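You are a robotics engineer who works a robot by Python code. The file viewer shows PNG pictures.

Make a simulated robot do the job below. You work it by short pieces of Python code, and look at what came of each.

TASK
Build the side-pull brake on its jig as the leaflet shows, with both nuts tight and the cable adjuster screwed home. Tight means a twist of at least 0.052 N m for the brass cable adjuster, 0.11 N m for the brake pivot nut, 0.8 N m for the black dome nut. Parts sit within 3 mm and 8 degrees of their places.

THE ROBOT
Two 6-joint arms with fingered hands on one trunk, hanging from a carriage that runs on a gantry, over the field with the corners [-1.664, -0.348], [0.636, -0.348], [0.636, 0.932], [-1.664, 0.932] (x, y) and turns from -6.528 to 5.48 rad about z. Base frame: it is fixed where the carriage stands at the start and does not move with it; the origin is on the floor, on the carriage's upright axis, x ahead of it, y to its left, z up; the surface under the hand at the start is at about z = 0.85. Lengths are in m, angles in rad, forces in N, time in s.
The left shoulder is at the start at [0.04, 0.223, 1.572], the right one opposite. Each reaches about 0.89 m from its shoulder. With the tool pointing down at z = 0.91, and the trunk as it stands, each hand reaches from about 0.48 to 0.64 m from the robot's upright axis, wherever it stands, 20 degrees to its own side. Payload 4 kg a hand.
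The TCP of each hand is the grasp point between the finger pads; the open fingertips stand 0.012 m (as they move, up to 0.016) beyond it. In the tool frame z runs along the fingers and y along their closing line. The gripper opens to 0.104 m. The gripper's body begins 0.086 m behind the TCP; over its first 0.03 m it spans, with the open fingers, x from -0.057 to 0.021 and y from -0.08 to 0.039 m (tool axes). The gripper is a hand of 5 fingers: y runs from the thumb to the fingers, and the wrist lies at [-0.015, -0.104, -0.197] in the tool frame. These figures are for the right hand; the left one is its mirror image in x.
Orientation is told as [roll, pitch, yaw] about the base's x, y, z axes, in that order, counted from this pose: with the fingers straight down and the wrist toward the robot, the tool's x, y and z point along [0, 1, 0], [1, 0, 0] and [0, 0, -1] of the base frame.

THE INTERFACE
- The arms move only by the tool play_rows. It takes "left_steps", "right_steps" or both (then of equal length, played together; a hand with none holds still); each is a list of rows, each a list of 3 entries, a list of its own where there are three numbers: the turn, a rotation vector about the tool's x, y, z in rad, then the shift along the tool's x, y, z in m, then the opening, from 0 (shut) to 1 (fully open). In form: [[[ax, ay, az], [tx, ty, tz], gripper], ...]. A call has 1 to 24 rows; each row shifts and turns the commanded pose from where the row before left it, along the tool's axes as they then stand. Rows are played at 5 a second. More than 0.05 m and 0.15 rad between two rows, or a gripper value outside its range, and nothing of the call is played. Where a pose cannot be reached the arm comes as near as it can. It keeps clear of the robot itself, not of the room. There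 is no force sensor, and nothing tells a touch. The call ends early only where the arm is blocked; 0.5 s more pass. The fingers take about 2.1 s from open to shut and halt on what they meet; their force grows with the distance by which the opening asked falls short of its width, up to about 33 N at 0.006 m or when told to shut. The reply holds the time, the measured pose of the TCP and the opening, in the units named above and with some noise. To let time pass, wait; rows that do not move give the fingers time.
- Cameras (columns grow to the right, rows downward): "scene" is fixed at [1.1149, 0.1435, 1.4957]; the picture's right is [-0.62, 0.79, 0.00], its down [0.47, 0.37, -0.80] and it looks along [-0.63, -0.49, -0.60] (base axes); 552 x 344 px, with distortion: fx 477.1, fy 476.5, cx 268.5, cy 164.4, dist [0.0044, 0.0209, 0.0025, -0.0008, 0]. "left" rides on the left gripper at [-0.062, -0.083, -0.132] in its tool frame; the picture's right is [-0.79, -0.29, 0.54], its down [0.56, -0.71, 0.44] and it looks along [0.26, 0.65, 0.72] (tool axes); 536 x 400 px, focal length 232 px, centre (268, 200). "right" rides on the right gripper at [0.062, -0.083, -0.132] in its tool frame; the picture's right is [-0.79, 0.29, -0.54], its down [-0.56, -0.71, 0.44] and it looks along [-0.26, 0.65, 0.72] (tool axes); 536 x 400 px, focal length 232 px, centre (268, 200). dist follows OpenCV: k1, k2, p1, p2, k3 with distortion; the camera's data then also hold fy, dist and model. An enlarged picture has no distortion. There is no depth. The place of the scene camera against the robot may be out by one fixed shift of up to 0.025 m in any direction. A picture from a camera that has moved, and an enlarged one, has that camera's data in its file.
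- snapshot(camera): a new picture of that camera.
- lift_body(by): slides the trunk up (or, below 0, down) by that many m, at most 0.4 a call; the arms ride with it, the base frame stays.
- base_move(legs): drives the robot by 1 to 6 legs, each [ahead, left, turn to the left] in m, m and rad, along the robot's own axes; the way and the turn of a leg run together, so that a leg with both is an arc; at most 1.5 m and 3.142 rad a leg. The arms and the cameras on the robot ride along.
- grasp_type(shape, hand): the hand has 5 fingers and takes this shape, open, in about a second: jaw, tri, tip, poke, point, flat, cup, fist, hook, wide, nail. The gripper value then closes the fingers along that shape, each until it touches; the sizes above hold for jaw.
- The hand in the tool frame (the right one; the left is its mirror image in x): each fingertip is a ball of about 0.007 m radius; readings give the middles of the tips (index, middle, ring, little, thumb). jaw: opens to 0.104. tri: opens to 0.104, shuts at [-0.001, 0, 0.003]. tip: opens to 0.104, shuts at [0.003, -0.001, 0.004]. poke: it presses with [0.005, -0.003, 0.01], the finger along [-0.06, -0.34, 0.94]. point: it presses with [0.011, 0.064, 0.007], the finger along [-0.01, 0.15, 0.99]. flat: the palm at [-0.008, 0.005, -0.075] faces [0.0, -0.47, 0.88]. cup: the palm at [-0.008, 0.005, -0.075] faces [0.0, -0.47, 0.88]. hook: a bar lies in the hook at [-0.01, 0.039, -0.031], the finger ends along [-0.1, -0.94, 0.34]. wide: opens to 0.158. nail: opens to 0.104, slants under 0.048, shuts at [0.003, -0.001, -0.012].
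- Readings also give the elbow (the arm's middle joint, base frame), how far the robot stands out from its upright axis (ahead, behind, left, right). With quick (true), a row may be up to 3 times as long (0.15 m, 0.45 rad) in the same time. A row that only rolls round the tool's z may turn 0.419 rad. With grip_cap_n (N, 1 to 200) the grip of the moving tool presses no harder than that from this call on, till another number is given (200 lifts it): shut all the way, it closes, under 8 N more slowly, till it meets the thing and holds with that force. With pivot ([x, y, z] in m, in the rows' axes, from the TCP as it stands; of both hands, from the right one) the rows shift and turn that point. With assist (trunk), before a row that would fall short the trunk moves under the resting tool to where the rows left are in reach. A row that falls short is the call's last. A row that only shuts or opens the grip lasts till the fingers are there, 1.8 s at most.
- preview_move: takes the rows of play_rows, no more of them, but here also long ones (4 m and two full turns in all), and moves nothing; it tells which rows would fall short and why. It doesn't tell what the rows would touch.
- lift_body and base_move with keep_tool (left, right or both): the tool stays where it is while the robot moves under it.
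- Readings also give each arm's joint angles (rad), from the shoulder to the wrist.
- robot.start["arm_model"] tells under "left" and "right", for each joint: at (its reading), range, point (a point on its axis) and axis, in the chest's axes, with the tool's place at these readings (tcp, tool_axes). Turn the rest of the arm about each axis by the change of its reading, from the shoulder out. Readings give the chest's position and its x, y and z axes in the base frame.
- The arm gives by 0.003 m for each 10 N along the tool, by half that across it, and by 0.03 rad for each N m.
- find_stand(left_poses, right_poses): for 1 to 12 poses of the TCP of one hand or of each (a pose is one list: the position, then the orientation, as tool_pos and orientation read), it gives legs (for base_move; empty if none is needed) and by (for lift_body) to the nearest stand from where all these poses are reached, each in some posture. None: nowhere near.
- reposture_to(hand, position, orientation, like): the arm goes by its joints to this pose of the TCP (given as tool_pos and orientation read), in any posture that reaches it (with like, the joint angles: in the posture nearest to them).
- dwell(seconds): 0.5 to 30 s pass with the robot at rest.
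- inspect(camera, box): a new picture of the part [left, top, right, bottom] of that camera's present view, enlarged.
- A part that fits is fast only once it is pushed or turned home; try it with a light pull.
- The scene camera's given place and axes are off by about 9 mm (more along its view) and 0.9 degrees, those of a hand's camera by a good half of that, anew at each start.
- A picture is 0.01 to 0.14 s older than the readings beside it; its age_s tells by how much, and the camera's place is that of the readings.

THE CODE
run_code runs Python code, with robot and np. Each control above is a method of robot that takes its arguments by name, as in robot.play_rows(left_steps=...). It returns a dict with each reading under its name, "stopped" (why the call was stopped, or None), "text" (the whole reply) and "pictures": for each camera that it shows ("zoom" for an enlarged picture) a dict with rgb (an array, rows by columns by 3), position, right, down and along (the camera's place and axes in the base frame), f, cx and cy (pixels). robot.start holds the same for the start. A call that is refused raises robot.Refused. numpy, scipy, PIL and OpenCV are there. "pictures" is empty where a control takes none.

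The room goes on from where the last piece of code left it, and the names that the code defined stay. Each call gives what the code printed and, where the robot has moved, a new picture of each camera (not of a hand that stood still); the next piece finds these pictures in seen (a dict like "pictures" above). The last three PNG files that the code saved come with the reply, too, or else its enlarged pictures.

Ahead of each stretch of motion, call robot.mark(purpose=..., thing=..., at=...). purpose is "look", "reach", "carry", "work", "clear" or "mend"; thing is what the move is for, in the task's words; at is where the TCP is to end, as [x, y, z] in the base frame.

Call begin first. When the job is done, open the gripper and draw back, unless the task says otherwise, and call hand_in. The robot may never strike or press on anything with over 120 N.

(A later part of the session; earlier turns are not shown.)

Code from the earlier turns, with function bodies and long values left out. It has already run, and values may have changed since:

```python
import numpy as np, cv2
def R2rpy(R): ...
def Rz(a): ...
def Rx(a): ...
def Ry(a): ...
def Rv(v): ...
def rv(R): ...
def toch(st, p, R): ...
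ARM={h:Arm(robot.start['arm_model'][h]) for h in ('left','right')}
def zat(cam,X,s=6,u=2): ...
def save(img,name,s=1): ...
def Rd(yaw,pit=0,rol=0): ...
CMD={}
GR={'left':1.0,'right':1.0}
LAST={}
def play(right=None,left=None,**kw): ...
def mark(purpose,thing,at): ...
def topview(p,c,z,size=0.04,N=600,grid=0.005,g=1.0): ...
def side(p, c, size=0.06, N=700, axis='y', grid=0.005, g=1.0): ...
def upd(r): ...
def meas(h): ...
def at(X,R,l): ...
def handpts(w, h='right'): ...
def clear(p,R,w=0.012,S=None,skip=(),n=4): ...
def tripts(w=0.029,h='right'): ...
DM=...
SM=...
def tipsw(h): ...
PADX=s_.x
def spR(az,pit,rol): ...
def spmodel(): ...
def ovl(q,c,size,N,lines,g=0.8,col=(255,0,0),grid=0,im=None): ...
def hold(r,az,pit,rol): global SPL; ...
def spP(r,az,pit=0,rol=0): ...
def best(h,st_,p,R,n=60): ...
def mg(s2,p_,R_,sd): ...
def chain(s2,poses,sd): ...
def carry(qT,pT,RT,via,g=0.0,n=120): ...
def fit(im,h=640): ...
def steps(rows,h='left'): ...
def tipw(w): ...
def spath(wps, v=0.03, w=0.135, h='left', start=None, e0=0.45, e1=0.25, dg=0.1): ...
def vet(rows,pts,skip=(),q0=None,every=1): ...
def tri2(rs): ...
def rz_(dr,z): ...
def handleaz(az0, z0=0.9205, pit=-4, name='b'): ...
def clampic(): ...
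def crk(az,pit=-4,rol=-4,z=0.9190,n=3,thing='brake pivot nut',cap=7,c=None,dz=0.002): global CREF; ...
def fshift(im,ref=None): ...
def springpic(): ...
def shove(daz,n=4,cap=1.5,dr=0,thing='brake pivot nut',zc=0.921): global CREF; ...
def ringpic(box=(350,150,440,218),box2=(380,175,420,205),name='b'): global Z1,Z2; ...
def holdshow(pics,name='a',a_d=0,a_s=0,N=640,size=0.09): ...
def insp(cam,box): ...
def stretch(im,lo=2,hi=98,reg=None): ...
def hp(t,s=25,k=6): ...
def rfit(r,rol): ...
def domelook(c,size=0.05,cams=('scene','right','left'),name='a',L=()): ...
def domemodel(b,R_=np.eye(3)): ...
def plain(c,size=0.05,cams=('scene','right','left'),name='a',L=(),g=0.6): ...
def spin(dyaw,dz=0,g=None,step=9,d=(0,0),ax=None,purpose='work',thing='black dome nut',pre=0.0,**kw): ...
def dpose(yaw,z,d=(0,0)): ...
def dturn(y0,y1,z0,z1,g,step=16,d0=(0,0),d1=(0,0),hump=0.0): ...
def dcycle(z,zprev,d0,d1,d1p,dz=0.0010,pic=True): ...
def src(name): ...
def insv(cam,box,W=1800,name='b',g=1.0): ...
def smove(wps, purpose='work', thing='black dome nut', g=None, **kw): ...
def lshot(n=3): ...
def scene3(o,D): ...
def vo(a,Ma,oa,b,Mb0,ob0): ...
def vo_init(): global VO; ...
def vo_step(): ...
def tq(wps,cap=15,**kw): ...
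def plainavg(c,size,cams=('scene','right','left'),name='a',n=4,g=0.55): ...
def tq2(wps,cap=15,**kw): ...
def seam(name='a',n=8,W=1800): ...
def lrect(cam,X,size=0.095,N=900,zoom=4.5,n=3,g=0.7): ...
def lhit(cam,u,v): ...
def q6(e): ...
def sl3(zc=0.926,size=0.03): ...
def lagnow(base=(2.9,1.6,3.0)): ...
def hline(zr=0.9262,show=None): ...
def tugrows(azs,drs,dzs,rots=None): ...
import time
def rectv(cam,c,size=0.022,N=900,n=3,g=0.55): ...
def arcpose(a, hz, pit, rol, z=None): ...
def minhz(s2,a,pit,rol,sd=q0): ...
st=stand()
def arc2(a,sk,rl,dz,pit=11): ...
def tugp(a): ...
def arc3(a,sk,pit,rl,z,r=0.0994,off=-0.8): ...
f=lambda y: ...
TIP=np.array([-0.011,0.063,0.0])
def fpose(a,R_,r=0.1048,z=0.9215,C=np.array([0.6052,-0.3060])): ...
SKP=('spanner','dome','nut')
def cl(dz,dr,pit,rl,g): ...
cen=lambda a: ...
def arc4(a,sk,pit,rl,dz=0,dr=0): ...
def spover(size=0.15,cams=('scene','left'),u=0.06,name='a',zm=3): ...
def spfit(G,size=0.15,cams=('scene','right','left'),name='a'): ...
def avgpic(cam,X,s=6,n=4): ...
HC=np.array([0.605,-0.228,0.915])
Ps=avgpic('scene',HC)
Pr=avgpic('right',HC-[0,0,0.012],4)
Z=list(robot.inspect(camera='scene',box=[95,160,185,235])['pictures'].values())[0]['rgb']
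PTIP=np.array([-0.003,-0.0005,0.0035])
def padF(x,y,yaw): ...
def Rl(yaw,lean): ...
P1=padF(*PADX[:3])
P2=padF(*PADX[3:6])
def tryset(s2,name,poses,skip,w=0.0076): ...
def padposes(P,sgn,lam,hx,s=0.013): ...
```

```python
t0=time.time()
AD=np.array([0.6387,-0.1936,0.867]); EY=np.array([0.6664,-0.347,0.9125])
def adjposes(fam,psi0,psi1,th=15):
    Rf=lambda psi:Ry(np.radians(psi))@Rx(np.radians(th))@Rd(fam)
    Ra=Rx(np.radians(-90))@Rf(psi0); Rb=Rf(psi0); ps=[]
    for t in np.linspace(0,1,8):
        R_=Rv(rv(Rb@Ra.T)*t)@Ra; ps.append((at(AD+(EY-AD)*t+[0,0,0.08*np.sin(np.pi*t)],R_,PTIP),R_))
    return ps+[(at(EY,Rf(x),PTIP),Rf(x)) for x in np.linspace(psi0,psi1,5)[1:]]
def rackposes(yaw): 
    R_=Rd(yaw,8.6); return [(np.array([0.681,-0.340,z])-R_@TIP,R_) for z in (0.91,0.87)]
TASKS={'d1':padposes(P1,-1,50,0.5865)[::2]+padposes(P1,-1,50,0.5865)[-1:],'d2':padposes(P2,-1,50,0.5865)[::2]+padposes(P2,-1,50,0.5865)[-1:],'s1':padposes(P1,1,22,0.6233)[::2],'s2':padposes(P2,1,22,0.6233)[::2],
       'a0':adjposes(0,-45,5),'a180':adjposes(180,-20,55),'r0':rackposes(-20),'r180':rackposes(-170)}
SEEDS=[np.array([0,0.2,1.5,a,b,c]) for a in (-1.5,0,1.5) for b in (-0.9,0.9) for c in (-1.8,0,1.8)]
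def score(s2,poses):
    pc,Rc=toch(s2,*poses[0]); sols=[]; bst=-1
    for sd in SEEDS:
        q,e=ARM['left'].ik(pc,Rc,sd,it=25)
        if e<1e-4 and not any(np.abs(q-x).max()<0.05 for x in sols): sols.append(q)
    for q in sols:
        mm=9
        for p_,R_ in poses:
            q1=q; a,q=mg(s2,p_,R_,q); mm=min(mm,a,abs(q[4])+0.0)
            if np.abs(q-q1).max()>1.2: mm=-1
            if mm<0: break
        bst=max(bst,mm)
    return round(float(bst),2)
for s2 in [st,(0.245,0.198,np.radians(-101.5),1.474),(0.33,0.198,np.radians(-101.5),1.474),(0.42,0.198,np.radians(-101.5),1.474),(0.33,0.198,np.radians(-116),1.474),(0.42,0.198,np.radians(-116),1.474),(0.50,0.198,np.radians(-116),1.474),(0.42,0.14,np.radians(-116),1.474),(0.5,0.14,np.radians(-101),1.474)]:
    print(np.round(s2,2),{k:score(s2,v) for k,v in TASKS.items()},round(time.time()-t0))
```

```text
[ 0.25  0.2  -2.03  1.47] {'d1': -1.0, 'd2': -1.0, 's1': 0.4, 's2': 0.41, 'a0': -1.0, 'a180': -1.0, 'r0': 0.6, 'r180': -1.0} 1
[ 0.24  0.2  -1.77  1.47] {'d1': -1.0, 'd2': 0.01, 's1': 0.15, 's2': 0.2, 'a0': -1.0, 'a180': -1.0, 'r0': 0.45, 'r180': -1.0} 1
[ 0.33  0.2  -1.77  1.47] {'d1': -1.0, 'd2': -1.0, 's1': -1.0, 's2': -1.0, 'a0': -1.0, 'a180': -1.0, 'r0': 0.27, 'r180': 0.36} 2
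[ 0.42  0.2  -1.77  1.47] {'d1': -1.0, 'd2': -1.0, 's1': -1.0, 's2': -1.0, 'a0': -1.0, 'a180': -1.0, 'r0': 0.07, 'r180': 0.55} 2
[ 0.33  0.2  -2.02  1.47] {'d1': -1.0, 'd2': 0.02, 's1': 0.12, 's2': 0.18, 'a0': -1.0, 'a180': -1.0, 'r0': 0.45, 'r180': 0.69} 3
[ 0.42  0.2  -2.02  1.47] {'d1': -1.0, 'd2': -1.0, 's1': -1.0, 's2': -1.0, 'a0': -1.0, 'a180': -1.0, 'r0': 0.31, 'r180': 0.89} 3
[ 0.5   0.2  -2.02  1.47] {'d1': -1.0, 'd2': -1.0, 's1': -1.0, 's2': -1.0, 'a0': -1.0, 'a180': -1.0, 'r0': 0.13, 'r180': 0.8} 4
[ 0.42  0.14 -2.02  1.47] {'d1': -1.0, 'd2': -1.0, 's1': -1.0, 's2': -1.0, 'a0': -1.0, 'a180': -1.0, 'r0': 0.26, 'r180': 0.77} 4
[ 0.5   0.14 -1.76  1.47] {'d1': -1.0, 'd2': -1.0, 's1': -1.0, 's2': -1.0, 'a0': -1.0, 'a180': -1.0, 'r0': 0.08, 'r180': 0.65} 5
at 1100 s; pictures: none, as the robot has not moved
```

```python
import itertools
t0=time.time()
def thin(ps): return ps[::2]+ps[-1:]
T2={'d1_35':thin(padposes(P1,-1,35,0.5865)),'d1_50':thin(padposes(P1,-1,50,0.5865)),'d2_35':thin(padposes(P2,-1,35,0.5865)),'d2_50':thin(padposes(P2,-1,50,0.5865)),'a0':adjposes(0,-45,0),'a180':adjposes(180,-10,55)}
GRID=[(x,y,np.radians(h),z) for x in (0.05,0.15,0.25,0.35,0.45,0.55) for y in (0.14,0.22,0.30) for h in (-135,-116,-100,-80) for z in (1.35,1.474)]
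RES={k:[] for k in T2}
for s2 in GRID:
    for k,v in T2.items(): RES[k].append(score(s2,v))
    if time.time()-t0>100: break
for k in T2:
    o=np.argsort(RES[k])[::-1][:6]; print(k,[(RES[k][i],GRID[i][0],GRID[i][1],round(np.degrees(GRID[i][2])),GRID[i][3]) for i in o])
print(len(RES['a0']),time.time()-t0)
```

```text
d1_35 [(0.04, 0.15, 0.22, -100, 1.474), (0.03, 0.15, 0.3, -100, 1.35), (-1.0, 0.55, 0.3, -80, 1.474), (-1.0, 0.55, 0.3, -80, 1.35), (-1.0, 0.55, 0.3, -116, 1.474), (-1.0, 0.55, 0.3, -116, 1.35)]
d1_50 [(0.22, 0.05, 0.22, -100, 1.474), (0.07, 0.15, 0.3, -100, 1.474), (0.02, 0.15, 0.22, -100, 1.474), (0.0, 0.05, 0.14, -80, 1.474), (-1.0, 0.55, 0.3, -80, 1.474), (-1.0, 0.55, 0.3, -80, 1.35)]
d2_35 [(0.2, 0.15, 0.3, -100, 1.35), (0.18, 0.15, 0.22, -100, 1.474), (0.11, 0.35, 0.3, -116, 1.474), (0.06, 0.05, 0.14, -80, 1.35), (0.05, 0.25, 0.3, -100, 1.474), (-0.03, 0.05, 0.3, -100, 1.35)]
d2_50 [(0.36, 0.05, 0.3, -100, 1.35), (0.24, 0.05, 0.22, -100, 1.474), (0.22, 0.15, 0.3, -100, 1.474), (0.18, 0.15, 0.22, -100, 1.474), (0.14, 0.15, 0.3, -100, 1.35), (0.09, 0.35, 0.3, -116, 1.474)]
a0 [(0.16, 0.15, 0.14, -80, 1.35), (0.12, 0.05, 0.14, -80, 1.35), (-0.01, 0.15, 0.3, -116, 1.474), (-0.01, 0.05, 0.14, -80, 1.474), (-0.08, 0.35, 0.3, -116, 1.474), (-0.11, 0.05, 0.22, -100, 1.474)]
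a180 [(-0.02, 0.25, 0.3, -80, 1.35), (-0.03, 0.55, 0.3, -100, 1.474), (-0.06, 0.45, 0.14, -80, 1.35), (-0.07, 0.25, 0.3, -80, 1.474), (-0.11, 0.25, 0.14, -80, 1.35), (-0.16, 0.35, 0.14, -100, 1.474)]
144 65.3852756023407
at 1100 s; pictures: none, as the robot has not moved
```

```python
t0=time.time()
def placeD(fl): R_=Rl(-90,fl); return [(at(np.array([0.5855,-0.228,z]),R_,PTIP),R_) for z in (0.975,0.94)]
def adjpick(fam,phi,th=15): 
    R_=Rz(np.radians(phi))@Rx(np.radians(th-90))@Rd(fam); return [(at(AD+d,R_,PTIP),R_) for d in (-R_[:,2]*0.04,0*AD,np.array([0,0,0.06]))]
def rock(fam,a,b,th=15): return [(at(EY,R_,PTIP),R_) for R_ in [Ry(np.radians(x))@Rx(np.radians(th))@Rd(fam) for x in np.linspace(a,b,5)]]
T3={'D30':placeD(30),'D45':placeD(45),'p0':adjpick(0,0),'p0-30':adjpick(0,-30),'p0+30':adjpick(0,30),'p180':adjpick(180,0),'k0':rock(0,-45,10),'k180':rock(180,-20,55)}
GRID=[(x,y,np.radians(h),z) for x in (0.15,0.25,0.35,0.45,0.55) for y in (0.16,0.26,0.34) for h in (-116,-100,-80) for z in (1.35,1.474)]
R3={k:[score(s2,v) for s2 in GRID] for k,v in T3.items()}
for k in T3:
    o=np.argsort(R3[k])[::-1][:6]; print(k,[(R3[k][i],GRID[i][0],GRID[i][1],round(np.degrees(GRID[i][2])),GRID[i][3]) for i in o])
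for nm,pk in (('0',('p0','p0-30','p0+30')),('180',('p180',))):
    tot=np.minimum(np.minimum(np.maximum(R3['D30'],R3['D45']),np.max([R3[k] for k in pk],0)),R3['k'+nm]); o=np.argsort(tot)[::-1][:5]
    print('all',nm,[(tot[i],GRID[i][0],GRID[i][1],round(np.degrees(GRID[i][2])),GRID[i][3],[R3[k][i] for k in T3]) for i in o])
print(time.time()-t0)
```

```text
D30 [(0.78, 0.25, 0.34, -100, 1.474), (0.77, 0.15, 0.34, -100, 1.35), (0.76, 0.15, 0.16, -80, 1.474), (0.73, 0.15, 0.34, -100, 1.474), (0.7, 0.25, 0.34, -100, 1.35), (0.7, 0.15, 0.26, -80, 1.35)]
D45 [(0.9, 0.15, 0.34, -100, 1.35), (0.81, 0.25, 0.34, -100, 1.474), (0.79, 0.15, 0.16, -80, 1.35), (0.78, 0.15, 0.16, -80, 1.474), (0.75, 0.25, 0.34, -100, 1.35), (0.72, 0.15, 0.26, -80, 1.35)]
p0 [(0.66, 0.15, 0.34, -116, 1.474), (0.56, 0.25, 0.34, -100, 1.35), (0.53, 0.15, 0.26, -100, 1.474), (0.53, 0.25, 0.34, -116, 1.474), (0.52, 0.15, 0.16, -100, 1.474), (0.51, 0.15, 0.34, -100, 1.474)]
p0-30 [(0.59, 0.25, 0.34, -116, 1.474), (0.52, 0.35, 0.26, -116, 1.474), (0.49, 0.35, 0.34, -116, 1.474), (0.47, 0.15, 0.16, -100, 1.474), (0.46, 0.25, 0.26, -100, 1.35), (0.45, 0.25, 0.16, -100, 1.474)]
p0+30 [(0.55, 0.15, 0.34, -100, 1.35), (0.53, 0.15, 0.34, -116, 1.474), (0.53, 0.15, 0.26, -116, 1.474), (0.49, 0.15, 0.26, -100, 1.35), (0.48, 0.15, 0.16, -116, 1.474), (0.42, 0.25, 0.34, -116, 1.474)]
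p180 [(0.75, 0.15, 0.16, -80, 1.35), (0.66, 0.25, 0.16, -80, 1.35), (0.64, 0.25, 0.34, -100, 1.35), (0.6, 0.25, 0.26, -80, 1.35), (0.58, 0.35, 0.34, -116, 1.474), (0.52, 0.25, 0.34, -80, 1.35)]
k0 [(0.17, 0.15, 0.26, -116, 1.35), (0.15, 0.25, 0.16, -116, 1.474), (0.14, 0.15, 0.16, -100, 1.35), (0.08, 0.25, 0.26, -116, 1.35), (0.07, 0.35, 0.16, -116, 1.474), (0.03, 0.15, 0.16, -80, 1.35)]
k180 [(0.18, 0.55, 0.16, -116, 1.35), (0.06, 0.45, 0.16, -116, 1.35), (-0.0, 0.35, 0.26, -100, 1.35), (-0.01, 0.55, 0.16, -100, 1.474), (-0.02, 0.25, 0.16, -100, 1.474), (-0.06, 0.35, 0.16, -80, 1.35)]
all 0 [(np.float64(0.04), 0.35, 0.16, -116, 1.474, [0.04, 0.02, 0.2, 0.34, 0.05, 0.24, 0.07, -1.0]), (np.float64(0.03), 0.15, 0.16, -80, 1.35, [0.6, 0.79, 0.5, -1.0, 0.29, 0.75, 0.03, -1.0]), (np.float64(-0.05), 0.15, 0.16, -116, 1.474, [-1.0, 0.01, 0.34, 0.29, 0.48, -1.0, -0.05, -1.0]), (np.float64(-0.14), 0.45, 0.26, -116, 1.35, [0.19, -1.0, 0.0, 0.29, -1.0, 0.21, -0.14, -1.0]), (np.float64(-1.0), 0.55, 0.34, -116, 1.474, [0.34, 0.45, 0.02, 0.25, -1.0, 0.23, -1.0, -1.0])]
all 180 [(np.float64(0.0), 0.55, 0.16, -116, 1.35, [0.0, 0.01, -1.0, 0.0, -1.0, 0.0, -1.0, 0.18]), (np.float64(-0.0), 0.35, 0.26, -100, 1.35, [0.32, 0.41, 0.2, 0.41, -1.0, 0.41, -1.0, -0.0]), (np.float64(-0.01), 0.55, 0.16, -100, 1.474, [0.04, 0.02, -1.0, 0.06, -1.0, 0.04, -1.0, -0.01]), (np.float64(-0.02), 0.25, 0.16, -100, 1.474, [0.29, 0.54, 0.39, 0.45, 0.16, 0.5, -1.0, -0.02]), (np.float64(-0.06), 0.35, 0.16, -80, 1.35, [0.26, 0.34, 0.01, 0.08, -1.0, 0.51, -1.0, -0.06])]
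54.7526376247406
at 1100 s; pictures: none, as the robot has not moved
```

```python
for fl in (30,40,50): print(fl,score(st,placeD(fl)),[(m_,q_.round(2).tolist()) for m_,q_ in best('left',st,*placeD(fl)[0])])
G=(np.array([0.4780,-0.4312,0.8625]),165.0,-7.8,0.0); Rs=spR(*G[1:]); X=G[0]+Rs[:,0]*0.054
Lh=[np.array([G[0]+Rs@[u,v,0.00175] for u in (0.02,0.112)]) for v in (-0.00465,0.00465)]+[G[0]+l@Rs.T for l in spmodel()[:2]]
save(np.hstack([ovl(avgpic('scene',X,5,2),X,0.15,950,Lh,g=0.7),ovl(avgpic('right',X,4,2),X,0.15,950,Lh,g=0.7)]),'a')
RE=Rs@Rz(np.radians(-180))@Rd(-90); print(np.degrees(R2rpy(RE)))
pE=at(X,RE,[0,-0.0005,0.0035]); print(pE,clear(pE,RE,S=tripts(0.019,'left'),skip=SKP,n=4)); sol=best('left',st,pE+[0,0,0.04],RE); print(sol)
```

```text
30 -1.0 []
40 0.02 [(0.02, [-1.13, 1.37, 1.45, -2.36, -0.58, -1.79])]
50 0.16 [(0.16, [-0.99, 0.96, 1.51, 0.3, 0.57, 1.53]), (0.13, [-0.96, 1.22, 1.35, -2.73, -0.68, -1.44])]
[  -7.8    0.  -105. ]
[ 0.4267 -0.418   0.8733] [(3.2, 'blk2', 0), (5.5, 'boards', 13), (11.2, 'table', 13), (14.6, 'leaflet', 16)]
[(0.62, array([-0.0331,  0.4423,  1.508 ,  0.453 , -0.8229,  0.2091]))]
at 1100 s; pictures: a.png
```

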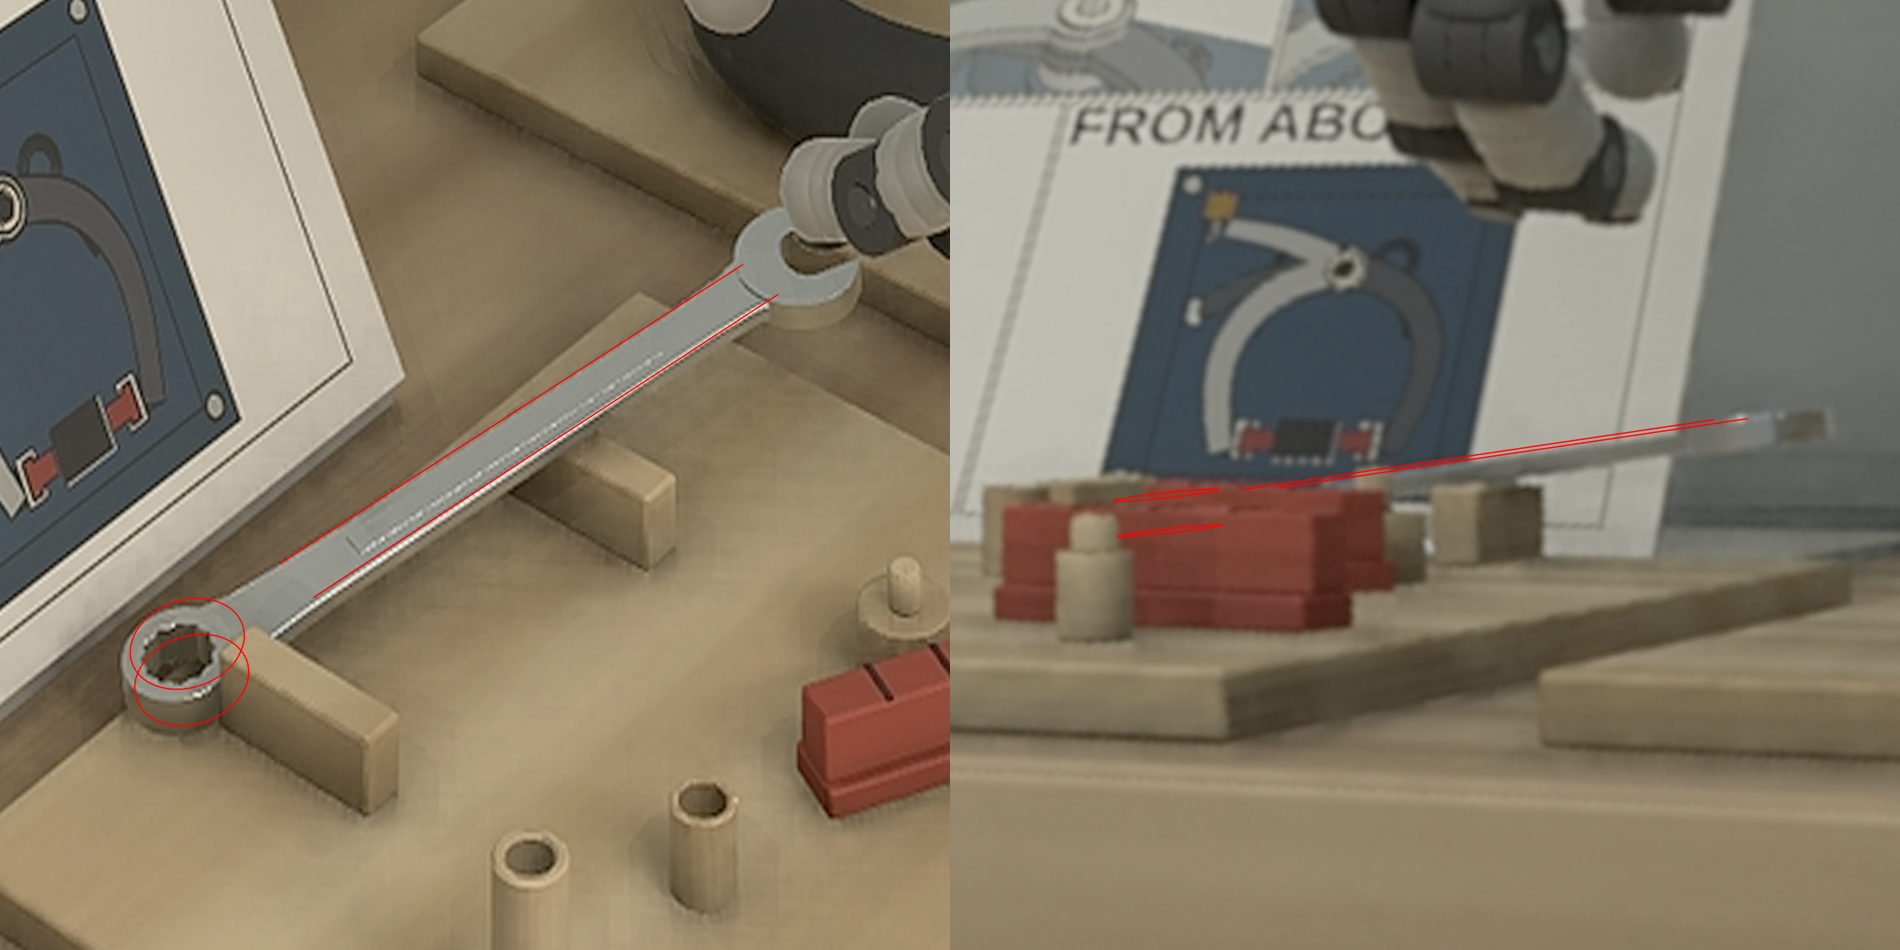

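```python
G=(np.array([0.4800,-0.4312,0.8618]),165.0,-7.8,0.0); Rs=spR(*G[1:]); X=G[0]+Rs[:,0]*0.055
E2=np.array([0.0015,0.0025,0.005]); pE=at(X-[0,0,0.0008],RE,[0,-0.0005,0.0035]); pH=pE+[0,0,0.035]-E2
qT=best('left',st,pH,RE)[0][1]
rows,Q=carry(qT,pH,RE,(CMD['left'][0]+[0.005,0.01,0.025],pH+[0,0.02,0.05]),g=0.17)
rows+=[(pH-[0,0,0.016],RE,0.17),(pH-[0,0,0.026],RE,0.17),(pH-[0,0,0.031],RE,0.17),(pH-[0,0,0.031],RE,0.17)]
vet([(a+E2,b,c) for a,b,c in rows],lambda g:tripts(0.104*g+0.003,'left'),skip=SKP,every=2)
assert steps(rows)[1]<0.15
mark('mend','spanner',pE); play(left=rows)
def ballshow(X,size=0.05,cams=('scene','right','left'),name='a',L=()):
    save(np.hstack([plain(zat(cam,X,6,2),X,size,1900//len(cams)) if False else ovl(zat(cam,X,6,2),X,size,1900//len(cams),list(L),g=0.7) for cam in cams]),name)
T=tipsw('left'); print((T[[0,1,4]]-X)@Rs*1000); ballshow(X,0.07,('scene','right'))
```

```text
29 rows, step [0.016 0.147] min margin 0.28 q end [ 0.    0.4   1.37  0.47 -0.73  0.13]
  clear [(41.4, 'discpeg'), (44.5, 'discpeg'), (47.6, 'discpeg'), (50.6, 'discpeg'), (53.6, 'discpeg'), (56.6, 'discpeg'), (57.6, 'blk2'), (56.1, 'blk2'), (53.7, 'blk2'), (49.6, 'blk2'), (44.4, 'blk2'), (37.6, 'blk2'), (30.1, 'blk2'), (7.2, 'blk2'), (4.4, 'blk2')]
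left t=1106.5 pos [ 0.4238 -0.4173  0.8747] rpy [  -7.7    0.  -105.4] w 0.0191 err mm [-2.4  2.9  3.7] deg [-0.03 -0.14 -0.37] q [ 0.01  0.4   1.36  0.47 -0.73  0.12] zc 1.4722
[[ 11.4604  17.5982   1.0497]
 [ -6.1433  16.9115   1.4936]
 [  4.3445 -16.3561   1.8989]]
at 1107 s; pictures: scene, left, a.png
```

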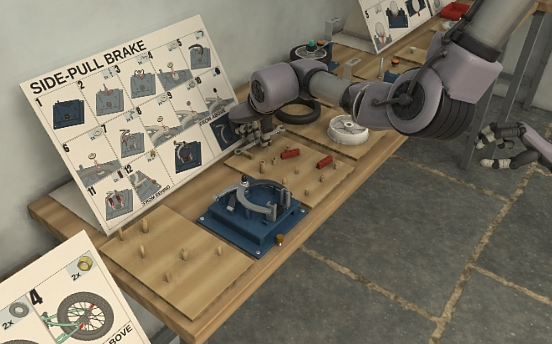

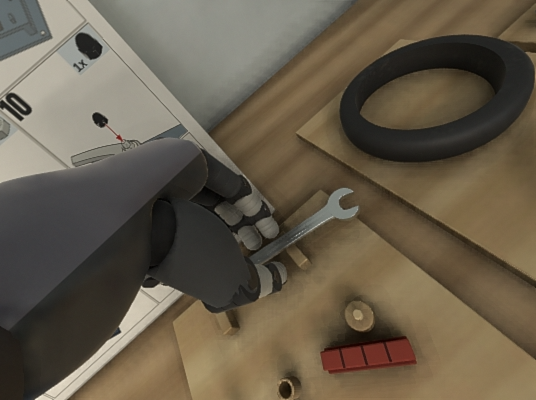

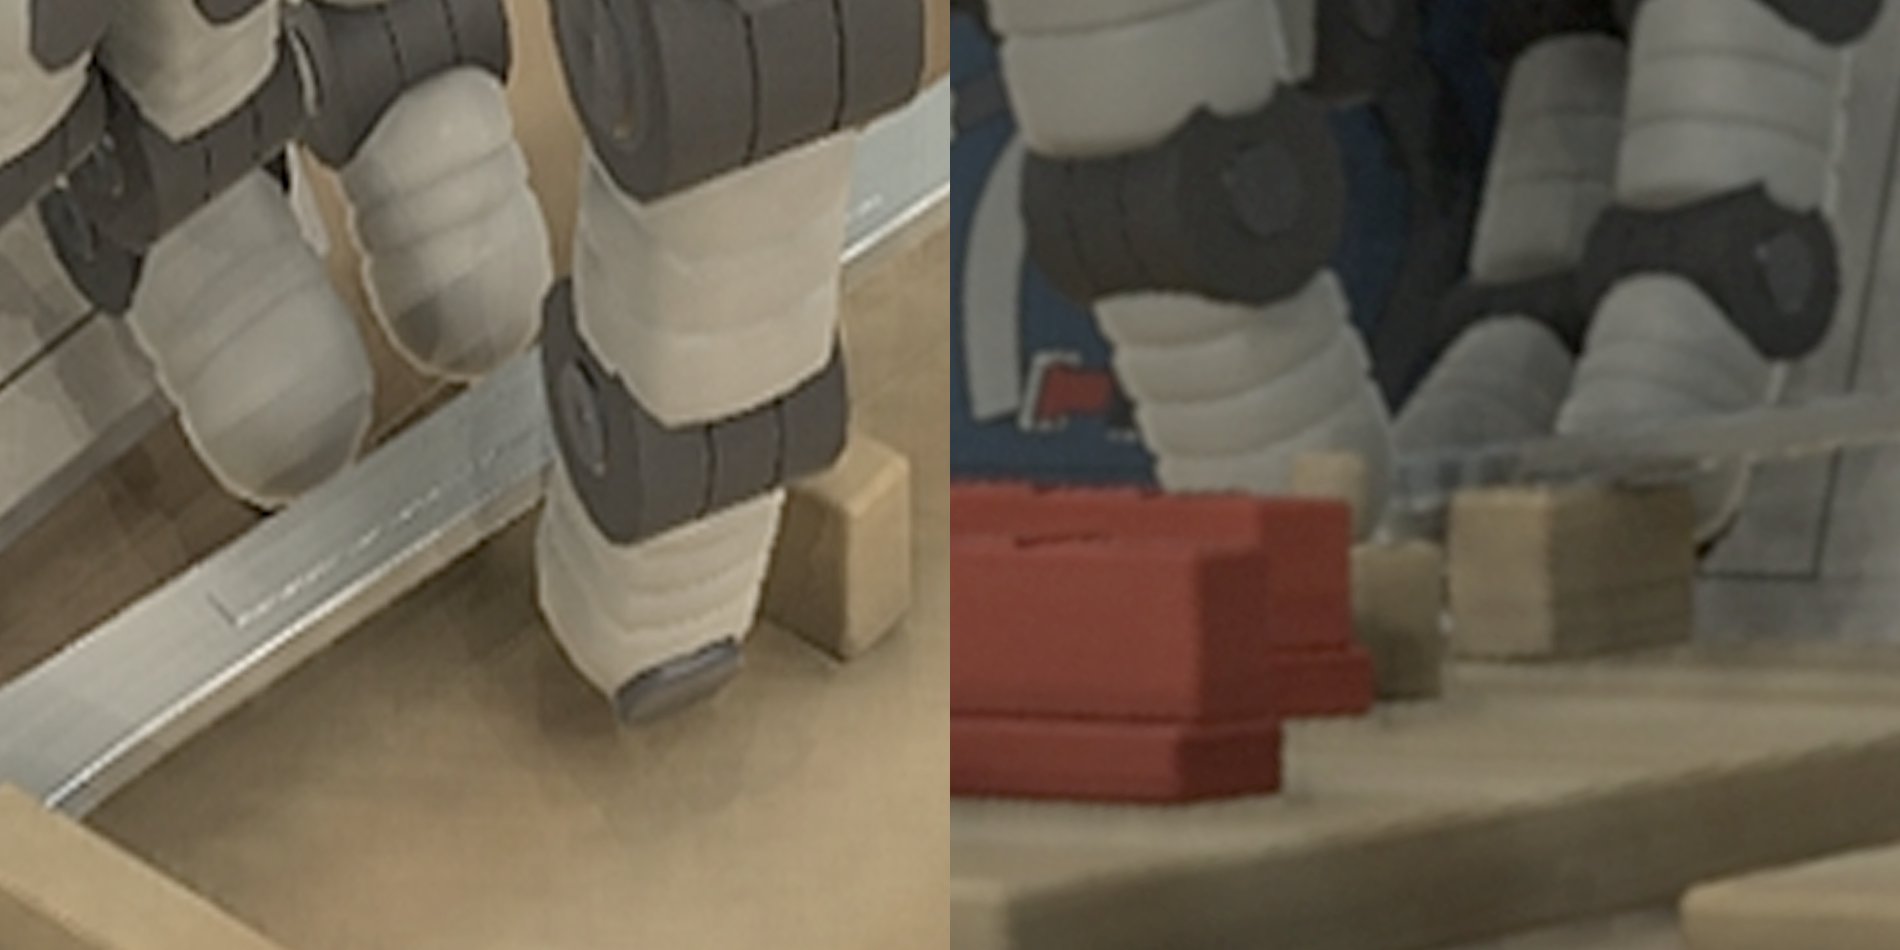

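```python
p,R=CMD['left']; p1=p+[0.003,-0.0003,-0.0025]
mark('mend','spanner',p1); play(left=[(p1,R,0.15),(p1,R,0.0)],grip_cap_n=6)
hold(G[0],*G[1:]); pm,Rm=meas('left'); E3=pm-CMD['left'][0]; print(LAST['left_width'],(tipsw('left')[[0,1,4]]-X)@Rs*1000)
rows=spath([(*spP(G[0]+[0,-0.001,0.012]-E3,165.5,-4,0),0.0),(*spP(np.array([0.490,-0.421,0.8785])-E3,172,-0.5,0),0.0),(*spP(np.array([0.502,-0.4083,0.8765])-E3,180,0,0),0.0)],v=0.008,w=0.06)
vet([(a+E3,b,c) for a,b,c in rows],lambda g:tripts(0.009,'left'),skip=SKP)
mark('mend','spanner',rows[-1][0]); play(left=rows); spover(0.15,cams=('scene','right'),u=0.06)
```

```text
left t=1108.0 pos [ 0.4283 -0.4175  0.8717] rpy [  -7.6   -0.  -105.3] w 0.0031 err mm [-0.8  3.   3.2] deg [-0.1  -0.2  -0.32] q [ 0.01  0.4   1.35  0.48 -0.72  0.11] zc 1.4722
0.0031 [[  5.5145   7.6815  -2.002 ]
 [-10.5803   8.0727  -1.1394]
 [ -0.7059 -13.4836  -2.079 ]]
8 rows, step [0.007 0.059] min margin 0.49 q end [-0.04  0.32  1.4  -0.01 -0.79  0.56]
  clear [(-0.4, 'blk2'), (3.3, 'blk2'), (4.0, 'blk2'), (6.4, 'blk2'), (9.9, 'blk2'), (12.3, 'boards'), (11.4, 'boards'), (10.9, 'boards')]
left t=1109.9 pos [ 0.4483 -0.4086  0.8806] rpy [  0.3   0.1 -90.7] w 0.0022 err mm [-0.2  2.8  4.8] deg [ 0.12 -0.05 -0.37] q [-0.04  0.33  1.4   0.   -0.79  0.55] zc 1.4722
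pred [ 0.5026 -0.4089  0.8782] [179.6   0.   -0.1]
at 1110 s; pictures: scene, left, a.png
```

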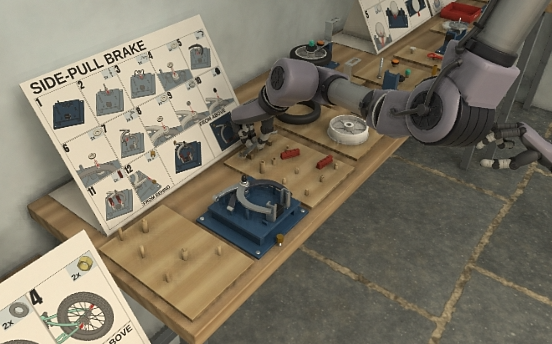

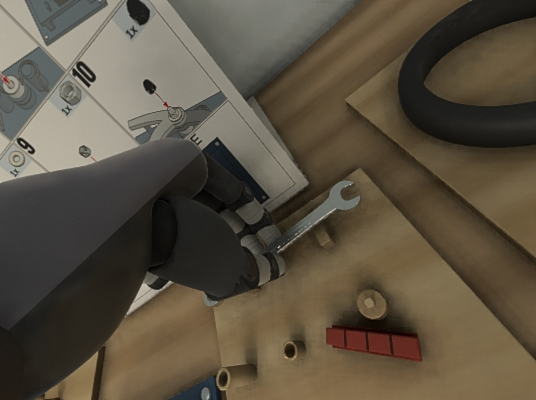

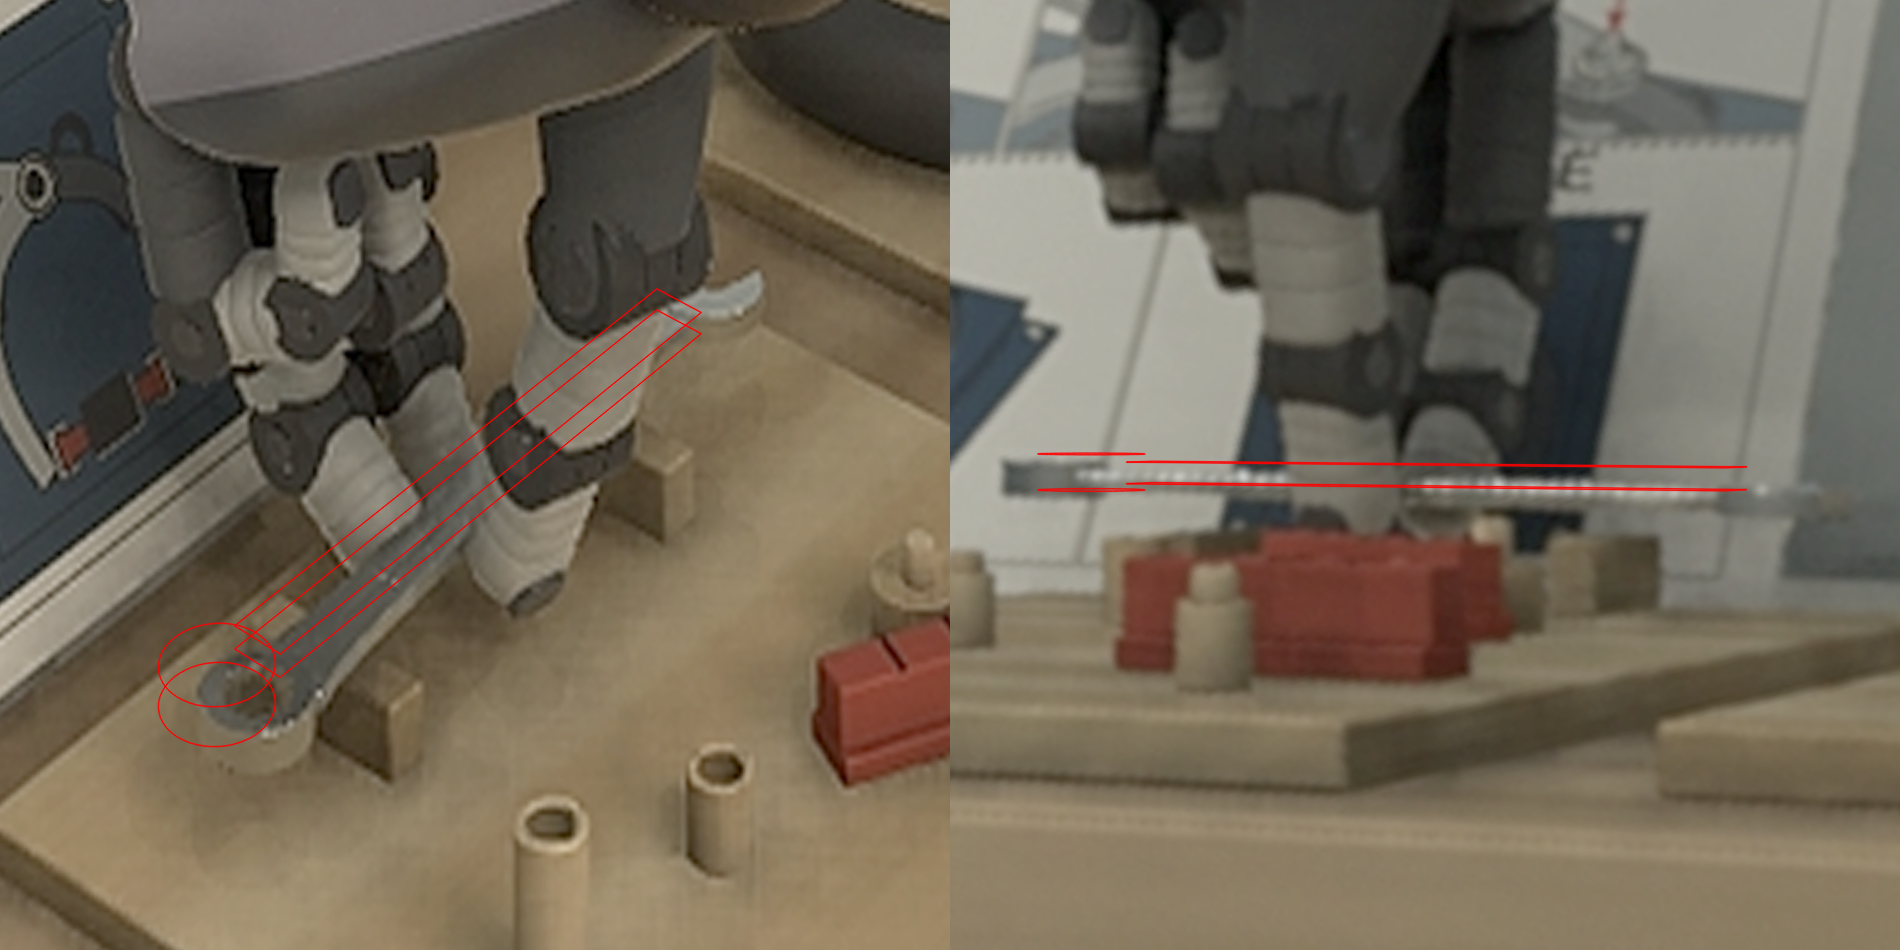

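```python
p,R=CMD['left']; R1=Rz(np.radians(-2.0))@R; p1=p+[0,-0.0035,-0.0058]
mark('mend','spanner',p1); play(left=[(p+[0,-0.002,-0.002],Rz(np.radians(-1.2))@R,0.0),(p+[0,-0.0035,-0.0045],R1,0.0),(p1,R1,0.0),(p1,R1,0.0)])
rows=[(p1,R1,0.12),(p1+[0,0,0.002],R1,0.18)]+spath([(p1+[0,0.004,0.025],R1,0.2),(np.array([0.425,-0.33,0.935]),Rl(-94,8),0.3)],v=0.035,start=(p1+[0,0,0.002],R1,0.18))
mark('clear','spanner',rows[-1][0]); play(left=rows)
mark('reach','red brake pad',rows[-1][0]); upd(robot.grasp_type(shape='tip',hand='left')); GR['left']=1.0; print(LAST['left_fingertips'])
def padlines(c,F):
    L=[]
    for w,z0,z1 in ((0.0115,0,0.0038),(0.0076,0.0038,0.0133)):
        for z in (z0,z1): L.append(np.array([c+F@[a*0.02185,b*w/2,z] for a,b in ((-1,-1),(1,-1),(1,1),(-1,1),(-1,-1))]))
    return L
def padshow(P,cams=('scene','right'),size=0.07,name='a',n=2):
    c=P[0]+P[1]@[0,0,0.006]; save(np.hstack([ovl(avgpic(cam,c,6,n),c,size,1900//len(cams),padlines(*P),g=0.7,col=(0,255,255)) for cam in cams]),name)
padshow(P1); c=np.array([0.43,-0.39,0.8685]); save(topview(zat('scene',c,4,2),c*[1,1,0],0.872,0.2,950,grid=0.01,g=0.7),'b')
```

```text
left t=1110.8 pos [ 0.4475 -0.4117  0.8748] rpy [ -0.1  -0.2 -92.5] w 0.0022 err mm [-1.   3.3  4.8] deg [-0.21  0.3  -0.18] q [-0.03  0.33  1.37  0.04 -0.76  0.5 ] zc 1.4723
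left t=1113.7 pos [ 0.4246 -0.3291  0.9384] rpy [ -8.2  -0.  -93.9] w 0.0307 err mm [-0.4  0.9  3.4] deg [0.   0.19 0.06] q [-0.33  0.4   1.86  0.14 -0.89  0.64] zc 1.4722
[[-0.0095, 0.0535, 0.0041], [0.0092, -0.0033, -0.0453], [0.0255, -0.0072, -0.0544], [0.042, -0.0102, -0.0626], [0.0005, -0.0589, 0.0018]]
at 1120 s; pictures: scene, left, a.png, b.png
```

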